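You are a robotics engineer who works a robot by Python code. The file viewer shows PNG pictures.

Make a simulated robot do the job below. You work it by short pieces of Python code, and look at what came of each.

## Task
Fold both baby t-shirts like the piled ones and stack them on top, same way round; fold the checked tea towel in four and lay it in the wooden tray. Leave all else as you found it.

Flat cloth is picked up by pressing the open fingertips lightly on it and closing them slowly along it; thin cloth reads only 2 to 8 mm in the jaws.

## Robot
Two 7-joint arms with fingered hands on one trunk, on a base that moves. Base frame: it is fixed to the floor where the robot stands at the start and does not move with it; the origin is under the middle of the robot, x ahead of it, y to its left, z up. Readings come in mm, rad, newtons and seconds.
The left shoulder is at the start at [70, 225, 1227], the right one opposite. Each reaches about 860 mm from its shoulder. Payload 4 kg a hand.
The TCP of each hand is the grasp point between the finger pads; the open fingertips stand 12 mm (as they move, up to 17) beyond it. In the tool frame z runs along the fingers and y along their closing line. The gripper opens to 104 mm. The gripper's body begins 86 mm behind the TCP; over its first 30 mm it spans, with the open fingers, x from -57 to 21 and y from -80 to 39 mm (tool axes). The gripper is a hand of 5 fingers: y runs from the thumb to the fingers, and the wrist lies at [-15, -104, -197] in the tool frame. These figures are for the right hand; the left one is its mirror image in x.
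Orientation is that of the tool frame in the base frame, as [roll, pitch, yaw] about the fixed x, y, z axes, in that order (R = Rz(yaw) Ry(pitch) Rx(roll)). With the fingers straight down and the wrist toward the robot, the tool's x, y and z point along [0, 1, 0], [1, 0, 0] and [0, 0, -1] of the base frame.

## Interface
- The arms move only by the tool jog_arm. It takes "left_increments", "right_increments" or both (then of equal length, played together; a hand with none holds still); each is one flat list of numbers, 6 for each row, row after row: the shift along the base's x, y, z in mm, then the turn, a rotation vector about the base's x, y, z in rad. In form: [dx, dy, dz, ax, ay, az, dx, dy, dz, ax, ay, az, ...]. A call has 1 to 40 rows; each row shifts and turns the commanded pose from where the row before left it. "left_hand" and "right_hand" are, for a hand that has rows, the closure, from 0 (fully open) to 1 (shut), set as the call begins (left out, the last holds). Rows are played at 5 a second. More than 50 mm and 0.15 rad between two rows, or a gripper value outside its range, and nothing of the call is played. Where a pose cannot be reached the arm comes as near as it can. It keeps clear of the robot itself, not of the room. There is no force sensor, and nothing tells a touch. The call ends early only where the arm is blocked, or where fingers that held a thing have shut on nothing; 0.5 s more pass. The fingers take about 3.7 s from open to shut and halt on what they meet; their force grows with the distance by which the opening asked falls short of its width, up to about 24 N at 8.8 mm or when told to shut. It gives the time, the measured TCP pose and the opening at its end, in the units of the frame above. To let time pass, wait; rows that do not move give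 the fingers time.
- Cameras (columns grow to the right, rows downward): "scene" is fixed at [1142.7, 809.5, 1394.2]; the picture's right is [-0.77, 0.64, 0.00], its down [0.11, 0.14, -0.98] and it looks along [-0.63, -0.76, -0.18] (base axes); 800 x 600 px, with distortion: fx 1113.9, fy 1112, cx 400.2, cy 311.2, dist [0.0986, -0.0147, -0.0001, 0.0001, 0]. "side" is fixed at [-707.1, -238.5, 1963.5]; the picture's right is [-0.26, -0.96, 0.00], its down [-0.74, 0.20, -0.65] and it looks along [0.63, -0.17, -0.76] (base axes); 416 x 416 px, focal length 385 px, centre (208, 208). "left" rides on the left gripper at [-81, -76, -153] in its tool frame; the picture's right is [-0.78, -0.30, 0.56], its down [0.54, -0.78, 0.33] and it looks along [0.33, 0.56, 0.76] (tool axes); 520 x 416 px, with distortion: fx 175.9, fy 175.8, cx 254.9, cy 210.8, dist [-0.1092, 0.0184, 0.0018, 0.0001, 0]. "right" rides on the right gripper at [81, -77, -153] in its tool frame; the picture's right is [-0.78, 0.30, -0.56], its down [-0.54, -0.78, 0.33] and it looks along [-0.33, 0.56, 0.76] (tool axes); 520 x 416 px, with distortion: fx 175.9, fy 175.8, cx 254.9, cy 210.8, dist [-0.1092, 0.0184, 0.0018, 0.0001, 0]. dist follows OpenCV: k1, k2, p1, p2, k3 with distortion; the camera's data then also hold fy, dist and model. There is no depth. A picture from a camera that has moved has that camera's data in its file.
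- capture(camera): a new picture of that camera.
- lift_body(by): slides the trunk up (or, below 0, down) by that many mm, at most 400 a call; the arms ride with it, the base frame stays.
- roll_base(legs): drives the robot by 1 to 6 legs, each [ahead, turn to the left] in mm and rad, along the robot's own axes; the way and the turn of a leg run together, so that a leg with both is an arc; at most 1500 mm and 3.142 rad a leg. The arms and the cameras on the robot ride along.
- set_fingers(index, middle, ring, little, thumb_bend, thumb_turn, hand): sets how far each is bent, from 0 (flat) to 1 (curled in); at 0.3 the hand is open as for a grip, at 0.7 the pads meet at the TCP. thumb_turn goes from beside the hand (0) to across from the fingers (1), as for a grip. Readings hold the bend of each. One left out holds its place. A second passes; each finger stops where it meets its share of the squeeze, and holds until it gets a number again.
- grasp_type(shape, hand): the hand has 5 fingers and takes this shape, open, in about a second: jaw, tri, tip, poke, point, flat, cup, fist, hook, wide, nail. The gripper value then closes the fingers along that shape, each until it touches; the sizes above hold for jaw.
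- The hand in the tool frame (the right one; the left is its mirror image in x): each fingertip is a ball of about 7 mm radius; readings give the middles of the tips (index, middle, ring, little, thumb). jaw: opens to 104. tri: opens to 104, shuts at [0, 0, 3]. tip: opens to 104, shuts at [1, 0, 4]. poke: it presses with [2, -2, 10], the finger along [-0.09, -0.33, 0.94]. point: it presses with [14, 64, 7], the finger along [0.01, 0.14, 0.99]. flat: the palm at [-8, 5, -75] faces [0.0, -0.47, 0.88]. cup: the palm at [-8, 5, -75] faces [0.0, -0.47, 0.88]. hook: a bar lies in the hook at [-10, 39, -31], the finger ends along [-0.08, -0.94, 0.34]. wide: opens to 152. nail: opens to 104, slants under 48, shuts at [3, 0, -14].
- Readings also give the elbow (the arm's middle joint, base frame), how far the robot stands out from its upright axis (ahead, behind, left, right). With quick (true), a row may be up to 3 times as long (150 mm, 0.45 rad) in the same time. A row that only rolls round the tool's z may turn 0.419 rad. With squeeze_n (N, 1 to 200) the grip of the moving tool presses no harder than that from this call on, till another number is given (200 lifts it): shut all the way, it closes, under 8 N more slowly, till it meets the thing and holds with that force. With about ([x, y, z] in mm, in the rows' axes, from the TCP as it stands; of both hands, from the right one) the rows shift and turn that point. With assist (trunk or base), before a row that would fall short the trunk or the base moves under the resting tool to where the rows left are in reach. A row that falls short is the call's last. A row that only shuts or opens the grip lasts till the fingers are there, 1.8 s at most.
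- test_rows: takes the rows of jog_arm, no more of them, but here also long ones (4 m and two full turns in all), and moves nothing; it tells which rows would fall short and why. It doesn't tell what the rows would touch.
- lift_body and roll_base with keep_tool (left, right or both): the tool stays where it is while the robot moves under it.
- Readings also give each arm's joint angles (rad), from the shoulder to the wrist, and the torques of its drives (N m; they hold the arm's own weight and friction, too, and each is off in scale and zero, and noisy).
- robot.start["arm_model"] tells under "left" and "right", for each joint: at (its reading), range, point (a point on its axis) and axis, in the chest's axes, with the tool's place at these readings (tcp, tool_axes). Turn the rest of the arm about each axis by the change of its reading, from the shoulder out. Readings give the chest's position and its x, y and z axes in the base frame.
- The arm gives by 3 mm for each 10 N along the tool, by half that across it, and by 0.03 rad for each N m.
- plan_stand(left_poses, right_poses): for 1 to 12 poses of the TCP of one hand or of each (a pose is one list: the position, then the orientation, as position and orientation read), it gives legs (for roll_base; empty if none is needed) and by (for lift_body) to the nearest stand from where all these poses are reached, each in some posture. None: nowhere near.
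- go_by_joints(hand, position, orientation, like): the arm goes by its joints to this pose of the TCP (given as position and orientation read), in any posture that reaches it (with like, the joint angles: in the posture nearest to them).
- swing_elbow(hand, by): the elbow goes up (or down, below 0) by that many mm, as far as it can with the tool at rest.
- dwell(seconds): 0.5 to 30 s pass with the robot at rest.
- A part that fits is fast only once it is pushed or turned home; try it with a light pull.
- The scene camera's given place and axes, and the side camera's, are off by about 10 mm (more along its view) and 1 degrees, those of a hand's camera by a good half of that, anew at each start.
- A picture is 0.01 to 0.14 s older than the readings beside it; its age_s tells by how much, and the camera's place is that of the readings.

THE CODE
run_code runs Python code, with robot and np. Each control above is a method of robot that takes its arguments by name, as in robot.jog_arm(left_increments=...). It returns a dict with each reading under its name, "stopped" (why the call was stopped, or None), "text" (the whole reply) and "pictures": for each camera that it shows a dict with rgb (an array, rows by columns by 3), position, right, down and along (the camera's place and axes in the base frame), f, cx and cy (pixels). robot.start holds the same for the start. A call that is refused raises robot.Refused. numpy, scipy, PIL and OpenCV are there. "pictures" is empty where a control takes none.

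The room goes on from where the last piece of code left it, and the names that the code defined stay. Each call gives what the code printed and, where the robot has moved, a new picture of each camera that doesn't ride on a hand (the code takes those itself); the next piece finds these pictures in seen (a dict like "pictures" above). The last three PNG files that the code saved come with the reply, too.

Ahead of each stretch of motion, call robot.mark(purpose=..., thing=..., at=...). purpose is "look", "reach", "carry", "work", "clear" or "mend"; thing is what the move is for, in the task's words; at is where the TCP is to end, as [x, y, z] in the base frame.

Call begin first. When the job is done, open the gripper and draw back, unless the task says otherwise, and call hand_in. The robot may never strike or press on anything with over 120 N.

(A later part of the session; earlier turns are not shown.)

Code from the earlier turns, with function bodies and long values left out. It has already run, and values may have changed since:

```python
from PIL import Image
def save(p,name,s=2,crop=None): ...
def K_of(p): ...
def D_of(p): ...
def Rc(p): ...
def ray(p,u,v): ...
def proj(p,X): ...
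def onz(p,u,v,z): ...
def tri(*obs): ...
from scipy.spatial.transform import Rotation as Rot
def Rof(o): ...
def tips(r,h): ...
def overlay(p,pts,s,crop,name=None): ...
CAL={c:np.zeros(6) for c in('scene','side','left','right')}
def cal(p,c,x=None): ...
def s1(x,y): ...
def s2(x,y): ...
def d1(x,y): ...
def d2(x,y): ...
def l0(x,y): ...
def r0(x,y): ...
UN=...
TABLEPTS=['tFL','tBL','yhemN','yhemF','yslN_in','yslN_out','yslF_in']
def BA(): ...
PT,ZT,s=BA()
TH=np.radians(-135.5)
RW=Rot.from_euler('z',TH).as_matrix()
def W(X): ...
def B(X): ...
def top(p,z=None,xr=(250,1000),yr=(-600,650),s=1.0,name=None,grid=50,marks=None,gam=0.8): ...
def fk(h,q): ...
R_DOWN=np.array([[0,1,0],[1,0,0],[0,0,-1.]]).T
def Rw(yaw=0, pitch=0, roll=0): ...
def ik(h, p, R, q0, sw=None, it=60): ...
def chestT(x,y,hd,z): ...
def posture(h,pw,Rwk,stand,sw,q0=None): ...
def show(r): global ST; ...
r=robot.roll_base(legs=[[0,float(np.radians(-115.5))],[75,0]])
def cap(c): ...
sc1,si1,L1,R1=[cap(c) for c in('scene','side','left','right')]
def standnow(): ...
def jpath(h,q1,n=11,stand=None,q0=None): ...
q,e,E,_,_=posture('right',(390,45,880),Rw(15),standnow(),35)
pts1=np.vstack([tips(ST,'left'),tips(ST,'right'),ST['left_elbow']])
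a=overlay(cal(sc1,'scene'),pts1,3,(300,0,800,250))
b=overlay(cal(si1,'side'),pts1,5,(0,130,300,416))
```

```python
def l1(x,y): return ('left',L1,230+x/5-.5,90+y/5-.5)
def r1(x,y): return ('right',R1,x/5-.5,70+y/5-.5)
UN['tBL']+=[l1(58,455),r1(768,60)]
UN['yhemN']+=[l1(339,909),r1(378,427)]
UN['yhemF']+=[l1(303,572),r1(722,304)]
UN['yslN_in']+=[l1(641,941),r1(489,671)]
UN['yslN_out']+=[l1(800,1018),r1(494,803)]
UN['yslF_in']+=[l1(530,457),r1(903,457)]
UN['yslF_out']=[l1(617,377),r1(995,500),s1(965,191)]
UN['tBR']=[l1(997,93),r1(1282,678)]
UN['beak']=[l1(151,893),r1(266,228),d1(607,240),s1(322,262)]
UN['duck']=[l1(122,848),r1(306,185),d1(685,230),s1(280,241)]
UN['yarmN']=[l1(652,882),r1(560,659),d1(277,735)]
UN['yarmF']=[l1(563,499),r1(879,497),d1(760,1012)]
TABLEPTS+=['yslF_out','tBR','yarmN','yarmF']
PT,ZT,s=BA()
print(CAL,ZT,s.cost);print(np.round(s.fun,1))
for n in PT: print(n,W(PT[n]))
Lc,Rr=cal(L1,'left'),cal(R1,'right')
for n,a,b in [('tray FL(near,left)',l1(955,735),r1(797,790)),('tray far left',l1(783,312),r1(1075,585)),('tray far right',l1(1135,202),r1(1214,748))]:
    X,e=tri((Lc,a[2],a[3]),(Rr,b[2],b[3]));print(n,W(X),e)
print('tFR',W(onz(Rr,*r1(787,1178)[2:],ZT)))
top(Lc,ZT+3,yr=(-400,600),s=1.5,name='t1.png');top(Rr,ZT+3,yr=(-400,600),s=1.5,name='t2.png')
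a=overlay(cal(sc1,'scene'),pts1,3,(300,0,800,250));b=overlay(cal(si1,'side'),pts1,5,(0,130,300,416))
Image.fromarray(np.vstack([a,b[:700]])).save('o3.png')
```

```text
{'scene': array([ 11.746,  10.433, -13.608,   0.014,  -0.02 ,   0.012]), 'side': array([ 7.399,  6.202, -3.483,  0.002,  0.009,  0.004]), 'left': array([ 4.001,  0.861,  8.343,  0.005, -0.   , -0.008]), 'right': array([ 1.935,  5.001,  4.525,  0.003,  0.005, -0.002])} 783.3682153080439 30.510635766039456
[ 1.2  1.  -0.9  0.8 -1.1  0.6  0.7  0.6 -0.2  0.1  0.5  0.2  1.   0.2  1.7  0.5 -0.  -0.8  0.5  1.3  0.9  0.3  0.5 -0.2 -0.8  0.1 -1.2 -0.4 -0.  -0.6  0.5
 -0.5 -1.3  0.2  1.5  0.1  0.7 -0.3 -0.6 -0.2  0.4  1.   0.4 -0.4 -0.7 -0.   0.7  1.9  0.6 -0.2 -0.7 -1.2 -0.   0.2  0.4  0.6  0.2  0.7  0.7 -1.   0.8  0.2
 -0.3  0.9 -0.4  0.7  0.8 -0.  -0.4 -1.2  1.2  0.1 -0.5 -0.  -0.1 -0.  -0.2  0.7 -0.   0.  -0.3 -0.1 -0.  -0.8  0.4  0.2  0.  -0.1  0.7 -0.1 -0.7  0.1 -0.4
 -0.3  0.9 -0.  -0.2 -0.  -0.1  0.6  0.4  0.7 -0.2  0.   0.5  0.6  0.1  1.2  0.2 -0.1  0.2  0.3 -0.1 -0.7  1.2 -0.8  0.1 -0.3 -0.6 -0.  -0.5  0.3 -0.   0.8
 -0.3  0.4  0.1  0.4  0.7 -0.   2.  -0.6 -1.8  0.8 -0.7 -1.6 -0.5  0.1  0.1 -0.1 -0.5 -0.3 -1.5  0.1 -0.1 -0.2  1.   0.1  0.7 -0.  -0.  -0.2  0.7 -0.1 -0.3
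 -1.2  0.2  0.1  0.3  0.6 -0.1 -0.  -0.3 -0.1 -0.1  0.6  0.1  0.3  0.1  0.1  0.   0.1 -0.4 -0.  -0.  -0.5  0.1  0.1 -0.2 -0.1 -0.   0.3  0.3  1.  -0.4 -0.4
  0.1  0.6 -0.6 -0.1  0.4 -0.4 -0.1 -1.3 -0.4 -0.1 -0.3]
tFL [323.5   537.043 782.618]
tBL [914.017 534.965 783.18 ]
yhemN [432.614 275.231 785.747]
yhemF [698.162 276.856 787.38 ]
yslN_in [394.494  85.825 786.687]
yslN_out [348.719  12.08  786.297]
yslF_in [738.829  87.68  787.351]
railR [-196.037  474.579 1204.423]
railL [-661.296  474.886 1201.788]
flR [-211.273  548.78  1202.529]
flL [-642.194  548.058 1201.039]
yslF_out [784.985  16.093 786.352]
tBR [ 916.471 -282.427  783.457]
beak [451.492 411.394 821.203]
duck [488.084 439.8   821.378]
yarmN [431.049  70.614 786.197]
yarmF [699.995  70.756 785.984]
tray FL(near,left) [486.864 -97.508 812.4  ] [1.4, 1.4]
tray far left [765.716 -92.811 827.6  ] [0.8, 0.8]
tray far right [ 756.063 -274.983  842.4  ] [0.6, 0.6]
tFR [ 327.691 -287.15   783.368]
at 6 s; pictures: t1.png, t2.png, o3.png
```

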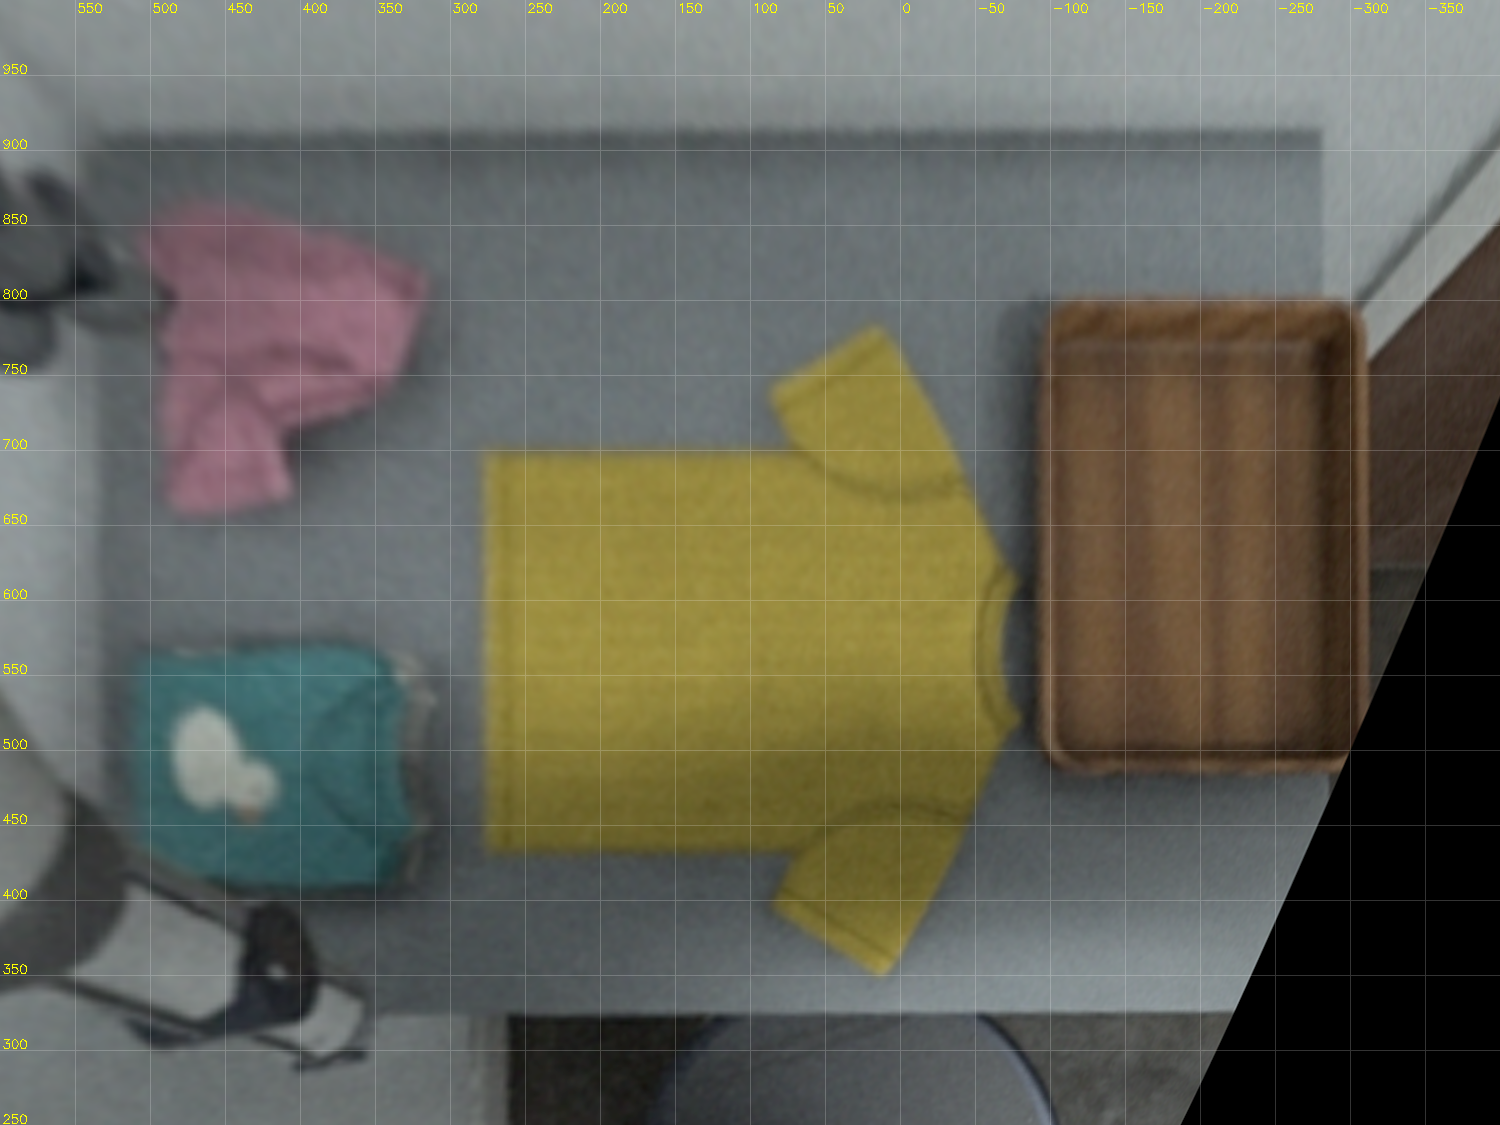

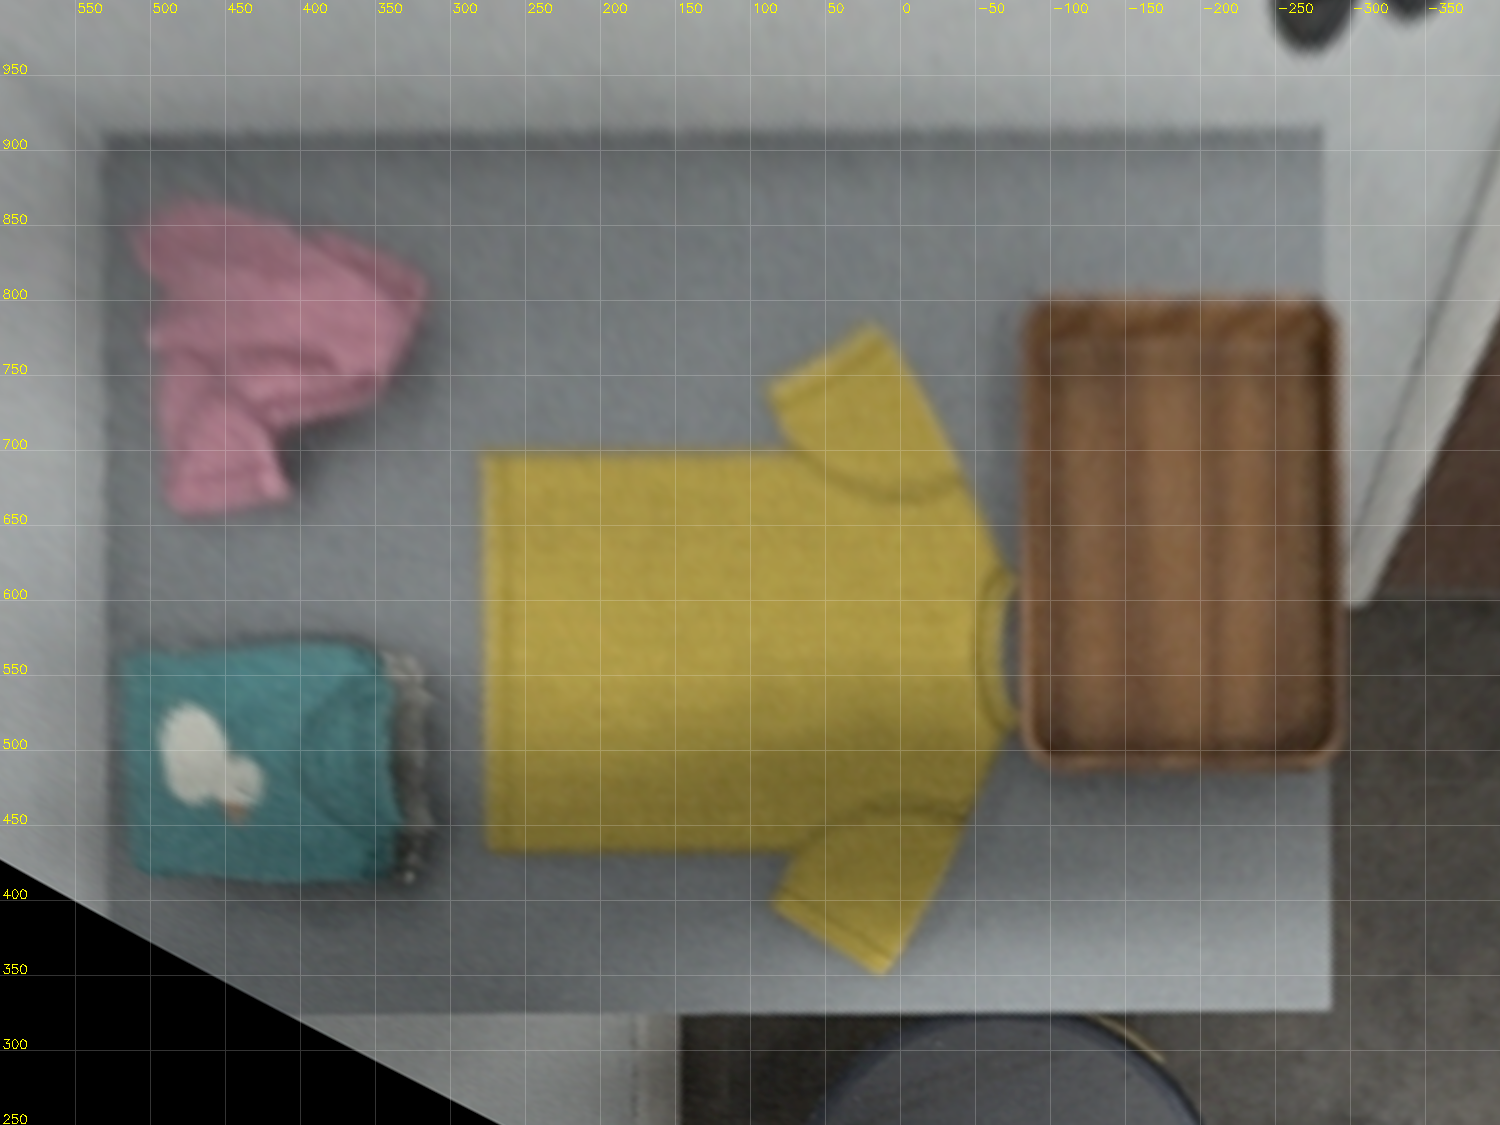

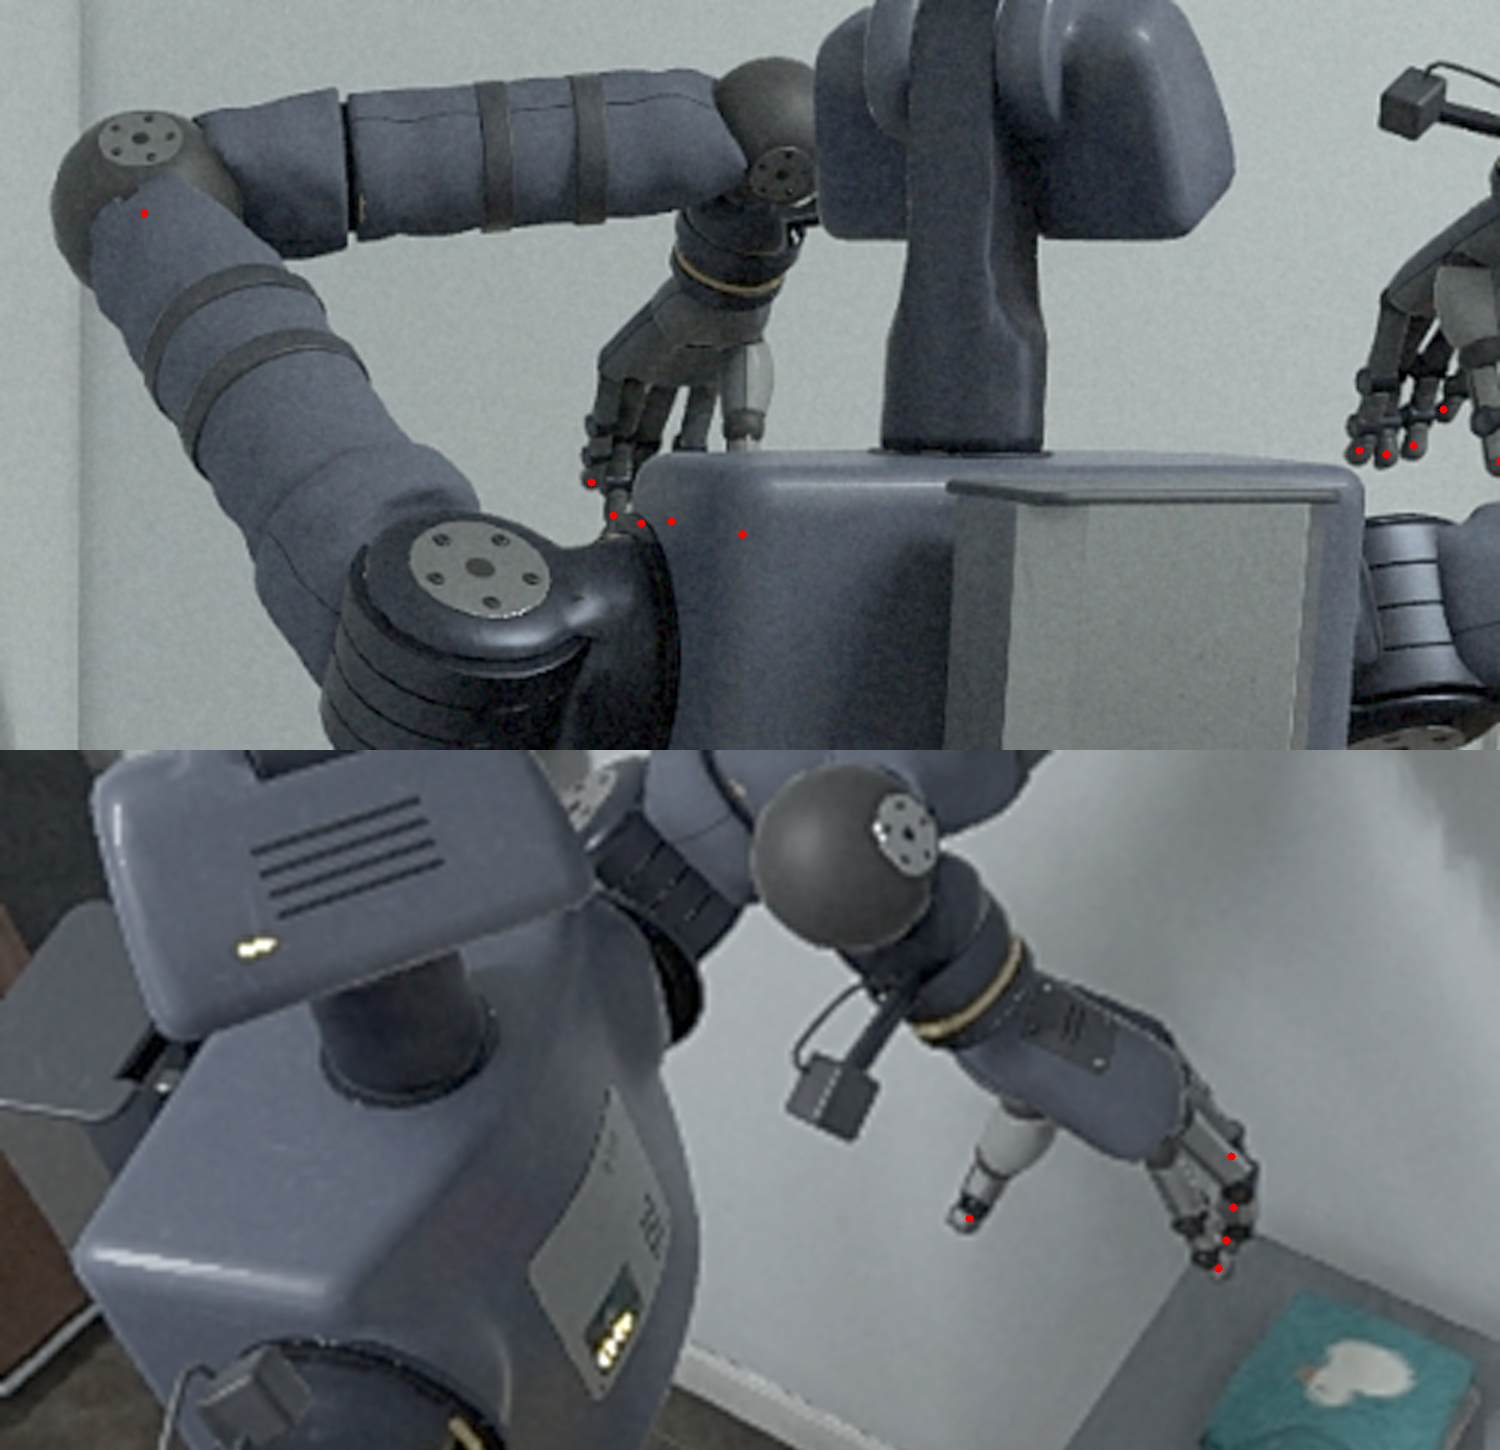

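```python
CMD={}
def goj(h,pw,Rk,sw,q0=None):
    q,e,E,_,_=posture(h,pw,Rk,standnow(),sw,q0);assert e<1,e
    r=robot.go_by_joints(hand=h,position=B(pw).tolist(),orientation=Rot.from_matrix(RW@Rk).as_euler('xyz').tolist(),like=q.tolist())
    CMD[h]=(np.array(pw,float),Rk);show(r);return r
robot.mark(purpose='reach',thing='yellow baby t-shirt',at=B([455,255,890]).tolist())
goj('left',(455,255,890),Rw(-8),20)
robot.mark(purpose='reach',thing='yellow baby t-shirt',at=B([405,40,870]).tolist())
goj('right',(405,40,870),Rw(8),40)
L2,R2=cap('left'),cap('right');S2=ST
ypts=[PT[n] for n in TABLEPTS]
overlay(cal(L2,'left'),ypts,2.5,(0,0,520,416),'left.png');overlay(cal(R2,'right'),ypts,2.5,(0,0,520,416),'right.png')
```

```text
t 10.9 stopped None
left W [454.9 254.4 889.9] yaw/pitch/roll [-8.   0.2 -0.1] open 103.7 elbow [104. 331. 907.] q [ 0.14  0.18 -0.39  2.2   0.24 -1.6   0.06]
right W [ 428.8 -233.4 1307.3] yaw/pitch/roll [19.9  0.2 -0.1] open 103.7 elbow [ 174. -477. 1323.] q [ 1.1   2.12 -0.11  2.2   2.2  -1.58  0.47]
chest [  71.    25.4 1227.1] 19.8 base [73.1 24.6] 20.0
t 19.1 stopped None
left W [455.1 254.4 890.1] yaw/pitch/roll [-8.   0.2 -0.1] open 103.7 elbow [103. 332. 908.] q [ 0.14  0.18 -0.39  2.2   0.24 -1.6   0.06]
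right W [404.9  40.1 870.1] yaw/pitch/roll [ 8.  -0.1  0.2] open 103.7 elbow [ 216. -241.  907.] q [-0.12  0.27 -0.79  2.46 -0.46 -1.81  0.86]
chest [  71.    25.6 1227.8] 19.8 base [73.1 24.6] 20.0
at 19 s; pictures: scene, side, left.png, right.png
```

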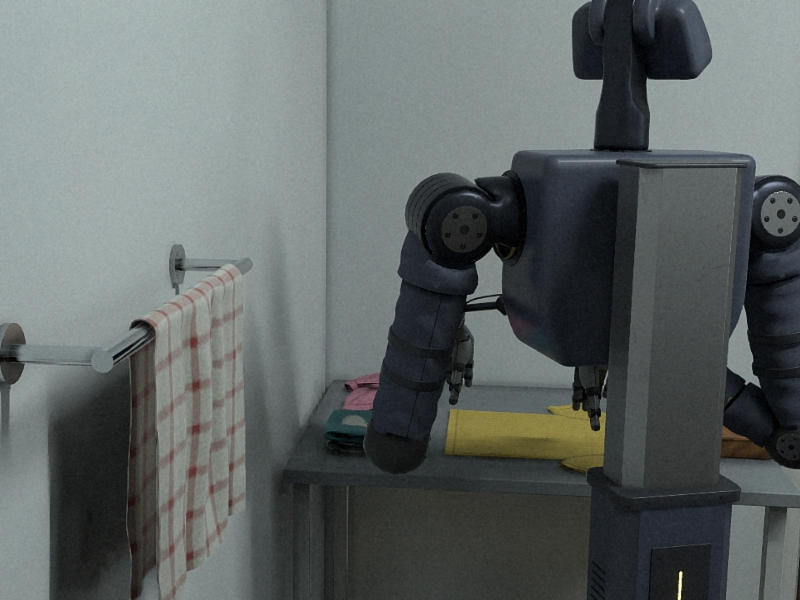

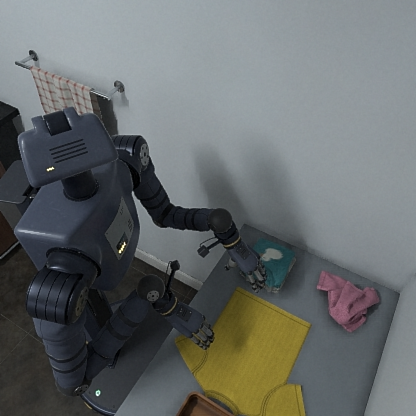

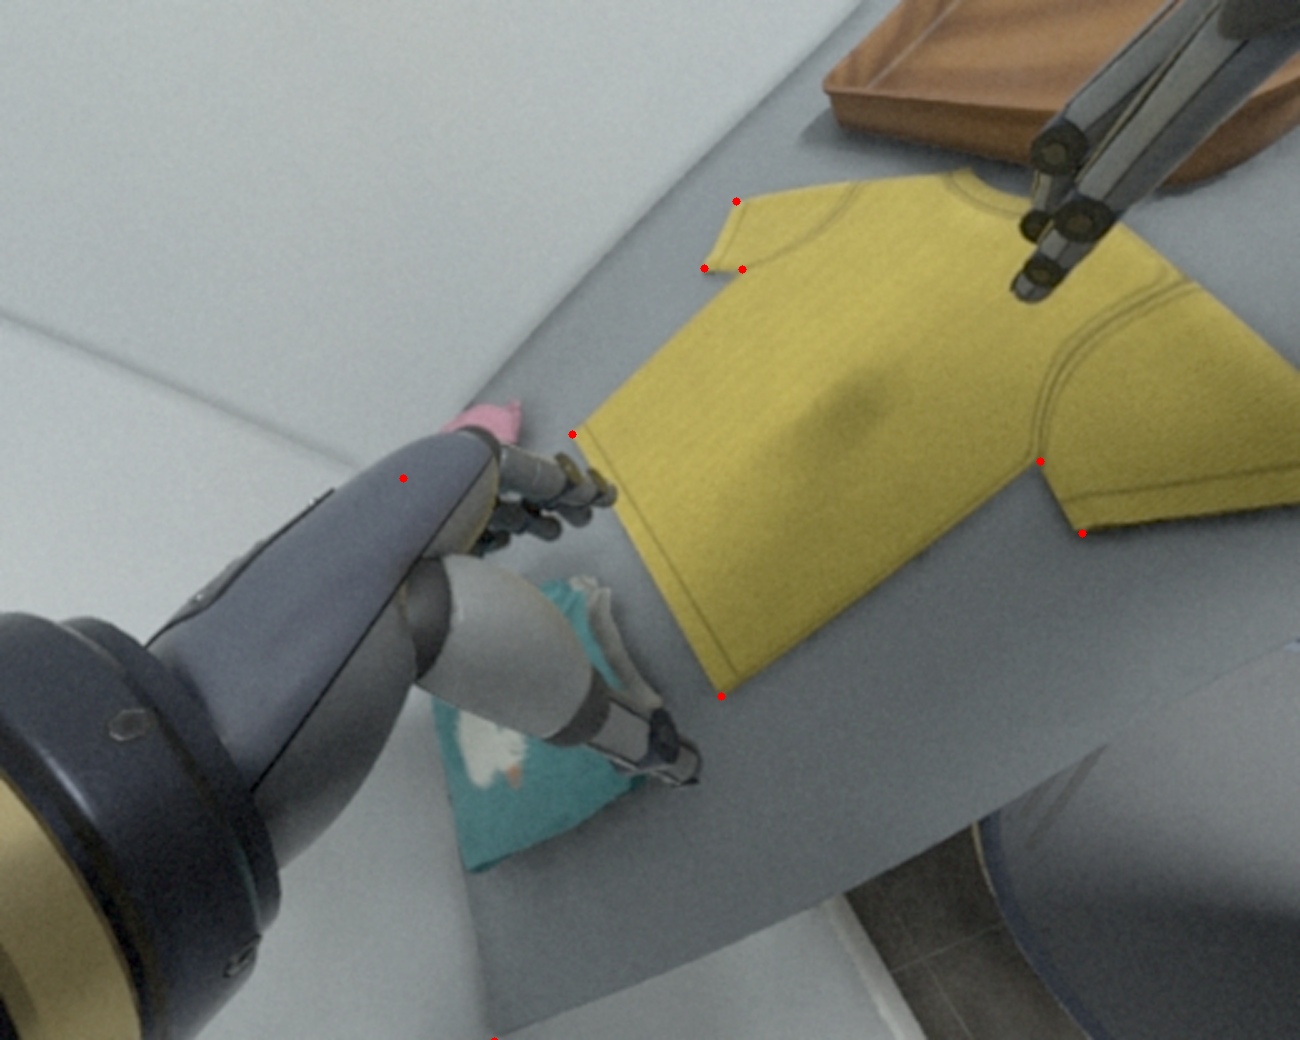

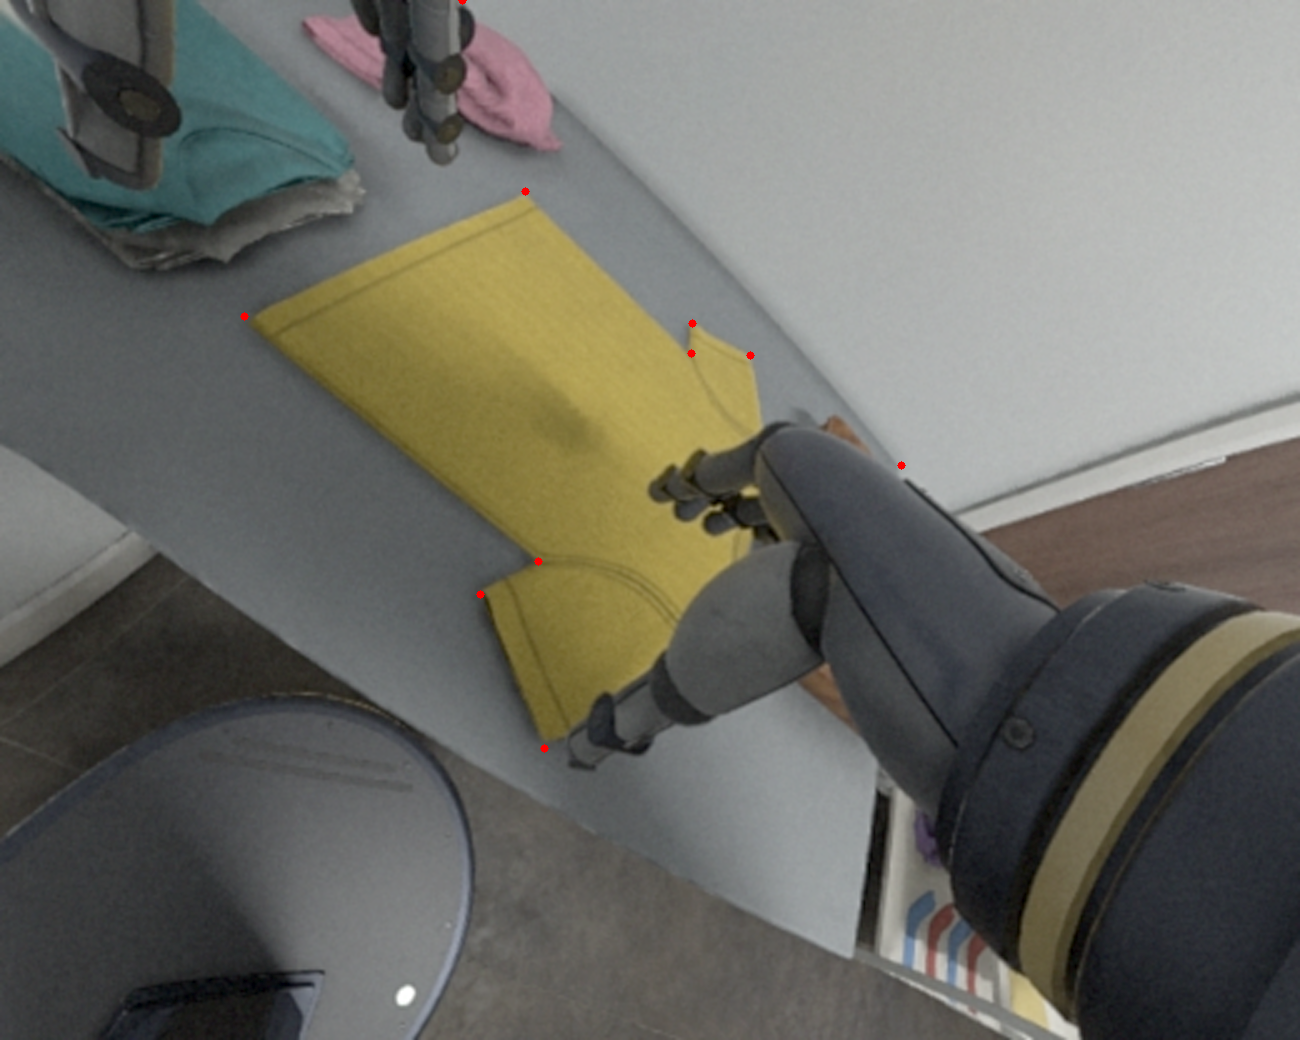

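```python
def l2(x,y): return ('left',L2,x/2.5-.5,y/2.5-.5)
def r2(x,y): return ('right',R2,x/2.5-.5,y/2.5-.5)
UN['yhemN']+=[l2(724,696),r2(249,319)]
UN['yhemF']+=[l2(573,432),r2(527,195)]
UN['yslN_in']+=[l2(1080,532),r2(483,595)]
UN['yslN_out']+=[r2(547,747)]
UN['yslF_in']+=[l2(703,269),r2(692,324)]
UN['yslF_out']+=[l2(737,201),r2(751,356)]
UN['yarmN']+=[l2(1039,462),r2(539,562)]
UN['beak']+=[l2(514,775)]
UN['tFR']=[r2(853,957),r1(787,1178)];TABLEPTS.append('tFR')
PT,ZT,s=BA();print(CAL,ZT,s.cost)
for n in PT: print(n,W(PT[n]))
from scipy.spatial.transform import Slerp
from scipy.interpolate import PchipInterpolator
def rows_of(h,poses):
    p,R=CMD[h];out=[]
    for p2,R2_ in poses:
        p2=np.array(p2,float)
        out+=list(B(p2-p))+list(B(Rot.from_matrix(R2_@R.T).as_rotvec()));p,R=p2,R2_
    return [float(x) for x in out]
def path(h,way,n,ease=True):
    # way: list of (pos,R or None[,t]); smooth curve from the commanded pose, n rows
    ps=[CMD[h][0]];Rs=[CMD[h][1]];ts=[0]
    for w in way:
        ps.append(np.array(w[0],float));Rs.append(Rs[-1] if w[1] is None else w[1]);ts.append(w[2] if len(w)>2 else None)
    if ts[-1] is None:
        d=[max(np.linalg.norm(ps[i+1]-ps[i]),300*np.linalg.norm(Rot.from_matrix(Rs[i+1]@Rs[i].T).as_rotvec()),1e-3) for i in range(len(way))]
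        ts=np.concatenate([[0],np.cumsum(d)])
    ts=np.array(ts,float)/ts[-1]
    u=np.arange(1,n+1)/n
    if ease: u=.5*u+.5*(3*u*u-2*u**3)
    u=np.clip(u,0,1)
    Pp=PchipInterpolator(ts,np.array(ps))(u);Rr_=Slerp(ts,Rot.from_matrix(np.array(Rs)))(u).as_matrix()
    return list(zip(Pp,Rr_))
def measured(h): return W(ST[h+'_position']),RW.T@Rof(ST[h+'_orientation'])
def play(L=None,R=None,lh=None,rh=None,test=False,**kw):
    a={}
    if L is not None and R is not None:
        n=max(len(L),len(R));L=L+[L[-1]]*(n-len(L));R=R+[R[-1]]*(n-len(R))
    if L is not None: a['left_increments']=rows_of('left',L)
    if R is not None: a['right_increments']=rows_of('right',R)
    if test:
        t=robot.test_rows(**a)['text'];print(t);return t
    if lh is not None: a['left_hand']=lh
    if rh is not None: a['right_hand']=rh
    r=robot.jog_arm(**a,**kw)
    if L is not None: CMD['left']=(np.array(L[-1][0],float),L[-1][1])
    if R is not None: CMD['right']=(np.array(R[-1][0],float),R[-1][1])
    show(r)
    for h in('left','right'):
        p,Rm=measured(h);print(h,'err',(p-CMD[h][0]).round(1),np.degrees(Rot.from_matrix(Rm@CMD[h][1].T).as_rotvec()).round(1),'tipsW z',W(tips(r,h))[:,2].round(1))
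    ex=[l for l in r['text'].split('\n') if 'short' in l or 'block' in l or 'noth' in l]
    if ex: print('!!',ex)
    return r
L=path('left',[((457,255,815),Rw(-8))],10);R=path('right',[((392,38,815),Rw(8))],10)
robot.mark(purpose='reach',thing='yellow baby t-shirt',at=B([457,255,800]).tolist())
r=play(L,R,.58,.58)
print(r['text'])
```

```text
{'scene': array([ 10.433,  10.571, -15.163,   0.014,  -0.021,   0.011]), 'side': array([ 6.318,  6.247, -6.559,  0.002,  0.008,  0.004]), 'left': array([ 3.7  ,  1.413,  8.595,  0.002, -0.002, -0.007]), 'right': array([ 0.916,  4.422,  2.923,  0.005,  0.001, -0.003])} 782.3551017122377 33.67450306728651
tFL [325.294 537.056 781.675]
tBL [917.121 534.298 782.18 ]
yhemN [433.597 274.201 784.806]
yhemF [700.444 275.401 786.389]
yslN_in [395.618  85.055 785.538]
yslN_out [349.561  11.183 785.416]
yslF_in [741.114  87.021 786.343]
railR [-195.962  474.707 1204.819]
railL [-661.339  475.712 1201.608]
flR [-211.057  549.109 1202.821]
flL [-642.293  548.92  1200.907]
yslF_out [786.929  14.068 785.659]
tBR [ 919.394 -285.373  782.448]
beak [454.011 410.85  820.643]
duck [489.958 439.224 820.493]
yarmN [431.74   70.209 784.836]
yarmF [701.859  69.472 784.957]
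tFR [ 328.575 -287.831  782.229]
t 21.4 stopped None
left W [456.9 254.9 814.3] yaw/pitch/roll [-8.   0.2 -0.1] open 43.5 elbow [ 68. 345. 907.] q [ 0.06  0.26 -0.46  2.05  0.23 -1.33  0.08]
right W [392.2  37.9 815.1] yaw/pitch/roll [ 8.1 -0.1  0.1] open 44.3 elbow [ 193. -270.  915.] q [-0.22  0.33 -0.82  2.35 -0.5  -1.61  0.97]
chest [  70.9   25.7 1226.6] 19.8 base [73.1 24.6] 20.0
left err [-0.1 -0.1 -0.7] [-0.1 -0.2 -0. ] tipsW z [810.4 810.5 814.5 825.8 810.3]
right err [ 0.2 -0.1  0.1] [0.1 0.1 0.1] tipsW z [810.5 810.  814.9 827.6 813.3]
time: 21.4
left_position: [-147.2, -502.1, 814.3]
left_orientation: [3.138, 0.002, -0.934]
left_opening: 43.5
left_shape: jaw
left_bend: [0.54, 0.53, 0.53, 0.53, 0.54, 1.0]
left_fingertips: [[-5.9, 28.6, 4.0], [10.5, 28.8, 3.9], [27.4, 28.4, -0.2], [42.7, 31.6, -11.5], [-0.2, -29.4, 3.9]]
left_joint angles: [0.056, 0.258, -0.457, 2.054, 0.229, -1.328, 0.082]
left_joint torques: [6.37, -0.33, 1.92, 7.58, -0.13, 1.13, 0.01]
left_elbow: [193.0, -294.0, 907.0]
right_position: [-253.2, -301.9, 815.1]
right_orientation: [-3.14, -0.002, -0.653]
right_opening: 44.3
right_shape: jaw
right_bend: [0.54, 0.53, 0.53, 0.53, 0.51, 1.0]
right_fingertips: [[6.7, 29.5, 4.6], [-10.9, 29.1, 5.0], [-26.7, 30.0, 0.1], [-43.7, 31.0, -12.6], [0.2, -29.7, 1.8]]
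right_joint angles: [-0.22, 0.333, -0.815, 2.349, -0.497, -1.614, 0.97]
right_joint torques: [1.19, -0.72, 0.62, 6.11, -0.68, 0.35, -0.04]
right_elbow: [-327.0, 57.0, 915.0]
left joints allow a turn about the tool's z of: [3.84, -0.873]
right joints allow a turn about the tool's z of: [0.873, -5.76]
trunk travel left (down, up): [-722.0, 218.0]
robot x, y, heading: [-34.9, -68.8, -2.016]
stands out: [510.0, 270.0, 370.0, 400.0]
chest position: [-32.6, -68.0, 1226.6]
chest axes: [[-0.4329, -0.9015, 0.0], [0.9015, -0.4329, 0.0], [0.0, 0.0, 1.0]]
at 21 s; pictures: scene, side
```

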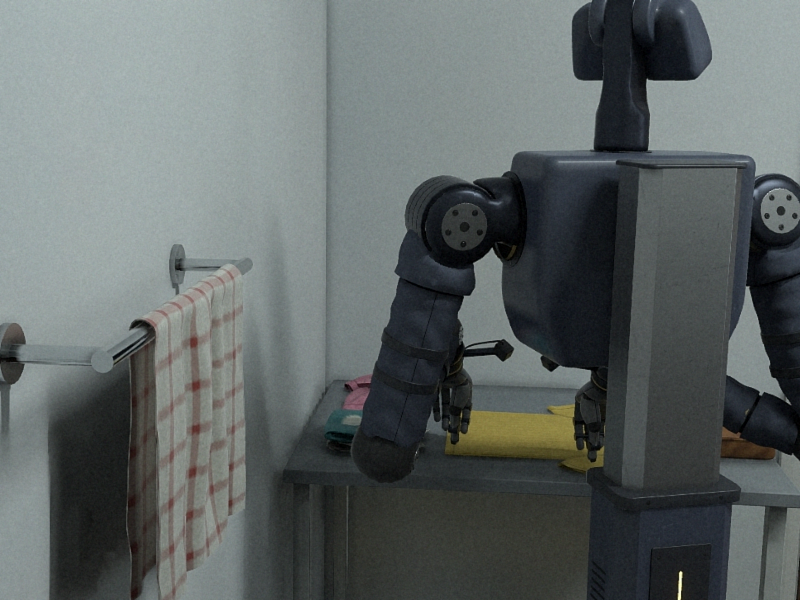

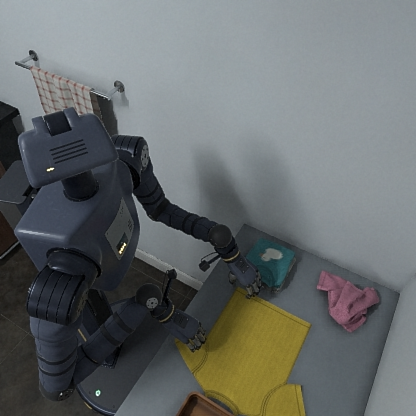

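```python
def tq(): print('tq',ST['left_joint torques'],ST['right_joint torques'])
def hands(s=2.5,crop=(0,0,520,416),pts=[],one=False):
    global LH,RH
    LH,RH=cal(cap('left'),'left'),cal(cap('right'),'right')
    a=overlay(LH,pts,s,crop);b=overlay(RH,pts,s,(520-crop[2]-10 if crop[2]<510 else 0,crop[1],520-crop[0]-10 if crop[2]<510 else 520,crop[3]))
    if one: Image.fromarray(np.hstack([a,b])).save('hands.png')
    else: Image.fromarray(a).save('left.png');Image.fromarray(b).save('right.png')
tq()
r=play(path('left',[((465,255,794),None)],4),path('right',[((398,38,794),None)],4));tq()
print(r['left_fingertips'],r['right_fingertips'])
hands(4,(170,150,370,350),one=True)
```

```text
tq [6.37, -0.33, 1.92, 7.58, -0.13, 1.13, 0.01] [1.19, -0.72, 0.62, 6.11, -0.68, 0.35, -0.04]
t 22.6 stopped None
left W [465.3 254.7 793.5] yaw/pitch/roll [-8.   0.2 -0.2] open 43.5 elbow [ 70. 342. 906.] q [ 0.06  0.25 -0.47  1.98  0.22 -1.26  0.07]
right W [398.2  37.7 794.1] yaw/pitch/roll [ 8.1 -0.1  0.1] open 44.5 elbow [ 197. -276.  917.] q [-0.22  0.36 -0.81  2.29 -0.48 -1.55  1.01]
chest [  70.8   25.6 1226.9] 19.8 base [73.1 24.6] 19.9
left err [ 0.3 -0.3 -0.5] [-0.3 -0.2 -0. ] tipsW z [789.6 789.7 793.7 804.9 789.5]
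right err [ 0.2 -0.3  0.1] [0.1 0.1 0.1] tipsW z [789.5 790.9 793.9 806.6 792.3]
tq [6.64, -0.89, 1.82, 7.79, -0.18, 1.04, 0.01] [1.21, 0.48, 1.01, 6.49, -0.67, 0.32, -0.06]
[[-5.9, 28.6, 4.0], [10.5, 28.8, 3.9], [27.4, 28.4, -0.2], [42.7, 31.6, -11.5], [-0.2, -29.4, 3.9]] [[6.7, 29.5, 4.6], [-10.3, 29.1, 3.1], [-26.7, 30.0, 0.1], [-43.7, 31.0, -12.6], [0.2, -29.7, 1.8]]
at 23 s; pictures: scene, side, hands.png
```

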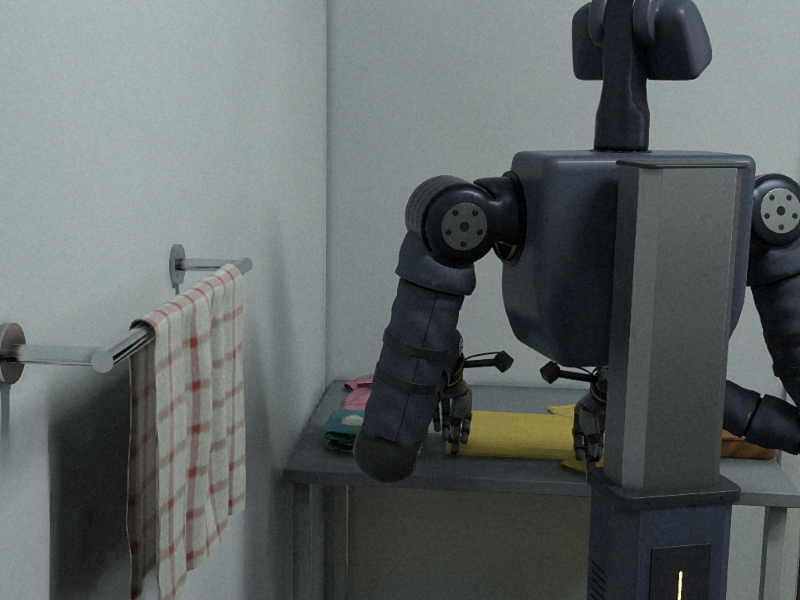

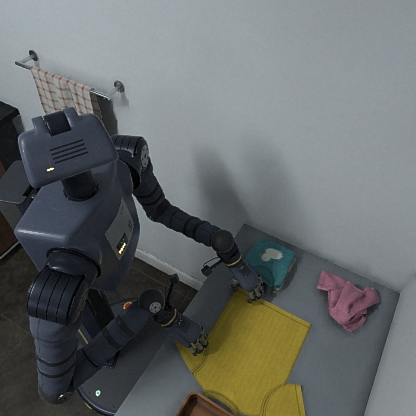

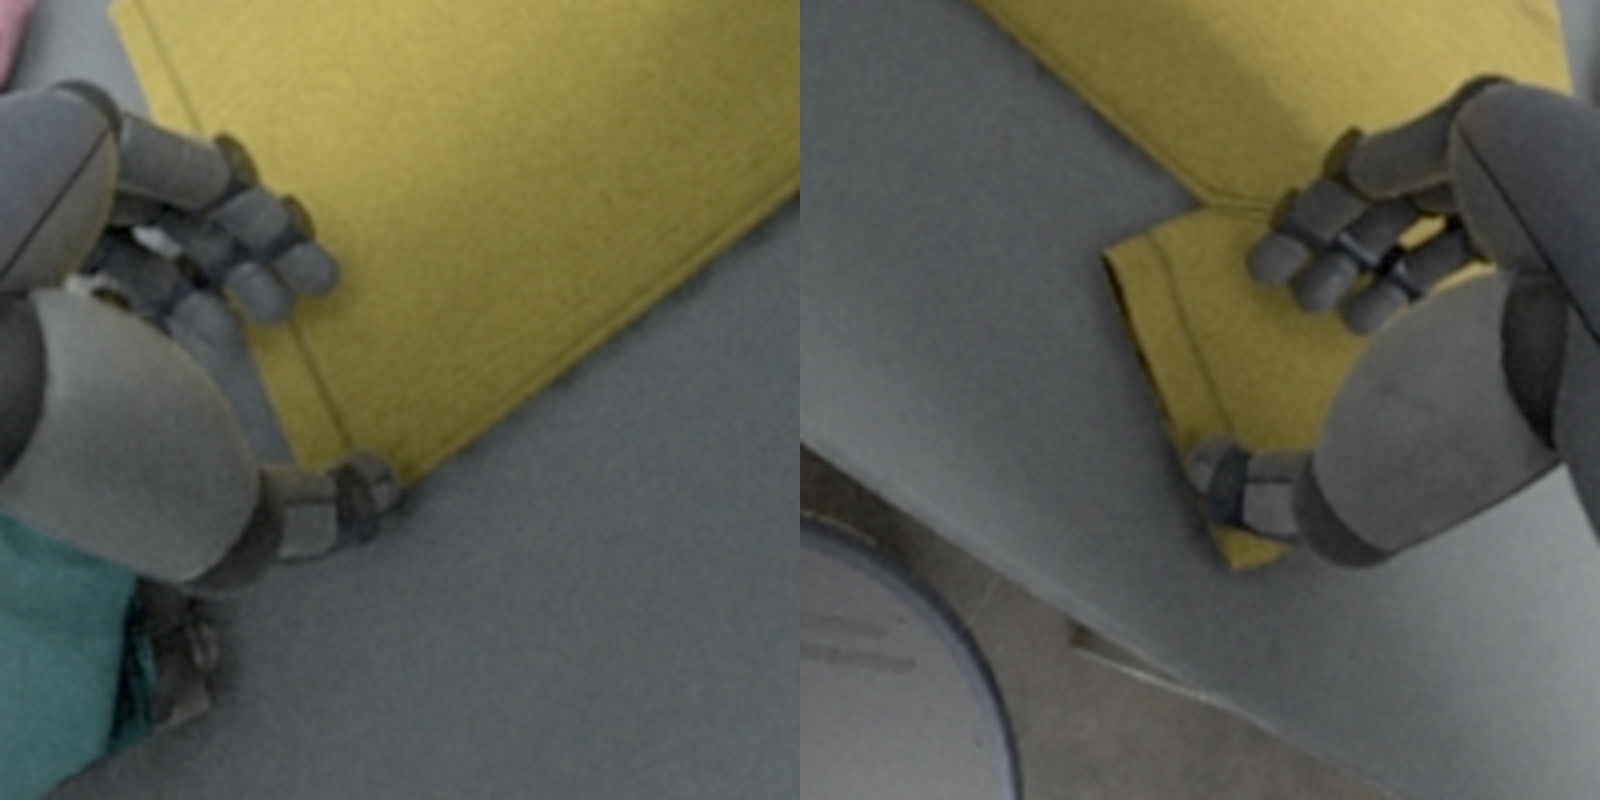

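```python
r=play([(np.array([465,255,791.]),Rw(-8))],[(np.array([398,38,791.]),Rw(8))]);tq()
print(r['left_fingertips'],r['right_fingertips'])
hands(4,(170,150,370,350),one=True)
```

```text
t 23.3 stopped None
left W [465.3 254.5 792.5] yaw/pitch/roll [-8.   0.5 -0.1] open 43.5 elbow [ 68. 341. 906.] q [ 0.05  0.25 -0.47  1.98  0.22 -1.25  0.07]
right W [398.2  37.8 792.5] yaw/pitch/roll [8.1 0.  0.2] open 44.7 elbow [ 196. -277.  917.] q [-0.22  0.36 -0.81  2.28 -0.48 -1.54  1.02]
chest [  70.5   25.5 1227. ] 19.9 base [73.1 24.6] 20.0
left err [ 0.3 -0.5  1.5] [-0.2 -0.5 -0. ] tipsW z [788.8 790.1 792.9 804.2 788.3]
right err [ 0.2 -0.2  1.5] [0.2 0.  0.1] tipsW z [787.9 789.4 792.3 805.  790.7]
tq [4.8, 0.48, 1.6, 6.56, -0.06, 0.36, -0.01] [0.79, 0.59, 0.72, 5.17, -0.36, 0.14, -0.09]
[[-5.9, 28.6, 4.0], [11.2, 28.6, 2.6], [27.4, 28.4, -0.2], [42.7, 31.6, -11.5], [-0.2, -29.4, 3.9]] [[6.7, 29.5, 4.6], [-10.3, 29.1, 3.1], [-26.7, 30.0, 0.1], [-43.7, 31.0, -12.6], [0.2, -29.7, 1.8]]
at 23 s; pictures: scene, side, hands.png
```

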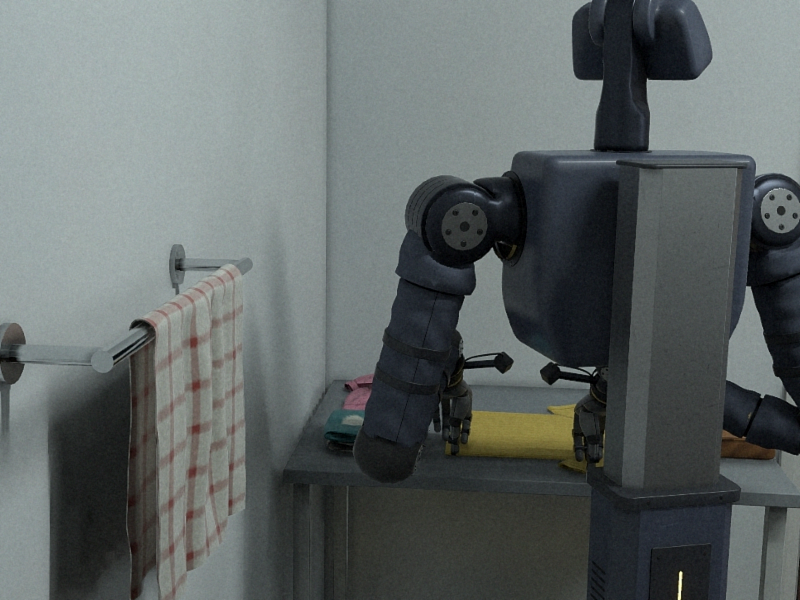

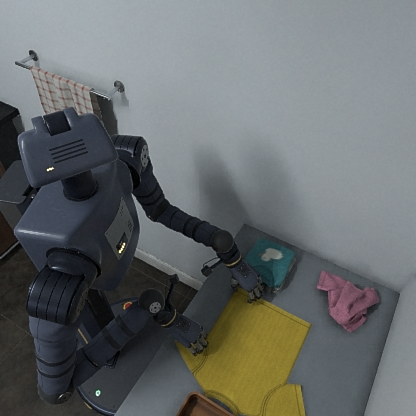

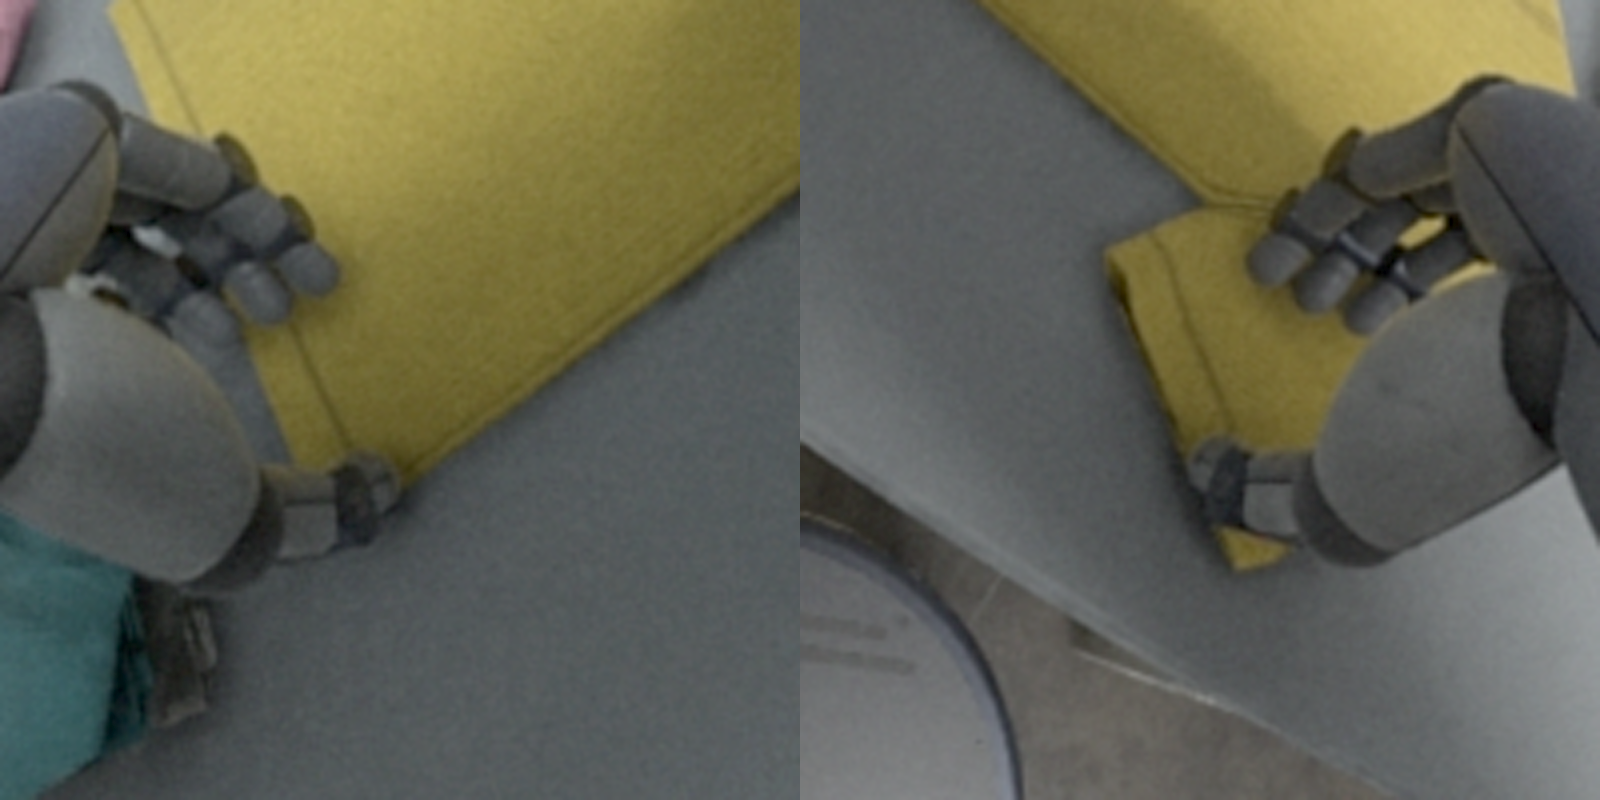

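```python
def slide(h,d,n=8,hold=2,dz=0):
    p,R=CMD[h];y=R[:,1].copy();y[2]=0;y/=np.linalg.norm(y)
    o=[(p+(y*d+[0,0,dz])*(i+1)/n,R) for i in range(n)]
    return o+[o[-1]]*hold
robot.mark(purpose='work',thing='yellow baby t-shirt',at=B([480,253,791]).tolist())
r=play(slide('left',15),slide('right',15),1,1);tq()
print(r['left_fingertips'],r['right_fingertips'])
hands(4,(170,150,370,350),one=True)
```

```text
t 25.8 stopped None
left W [480.9 252.4 794. ] yaw/pitch/roll [-8.   0.5 -0.1] open 0.0 elbow [ 85. 339. 906.] q [ 0.1   0.22 -0.48  1.93  0.22 -1.25  0.07]
right W [412.1  39.9 793.2] yaw/pitch/roll [ 8.1 -0.1  0.2] open 0.0 elbow [ 205. -272.  915.] q [-0.19  0.35 -0.78  2.26 -0.44 -1.54  1.  ]
chest [  70.2   25.2 1226.9] 19.8 base [73.1 24.6] 19.9
left err [ 1.1 -0.5  3. ] [-0.2 -0.5 -0. ] tipsW z [789.1 788.6 793.1 805.5 789.2]
right err [-0.7 -0.2  2.2] [0.2 0.1 0.1] tipsW z [789.7 789.7 792.7 805.2 790.1]
tq [5.24, 0.31, 1.43, 5.1, -0.24, 0.21, -0.08] [0.85, 1.18, 1.02, 4.3, -0.41, 0.11, -0.08]
[[-6.5, 5.1, 5.0], [11.2, 4.2, 5.4], [27.2, -0.2, 0.8], [42.1, 1.9, -11.6], [-0.5, -10.6, 4.7]] [[7.1, 3.4, 3.5], [-11.4, 3.5, 3.5], [-26.7, -0.4, 0.4], [-43.4, 1.3, -12.1], [0.5, -8.8, 3.1]]
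at 26 s; pictures: scene, side, hands.png
```

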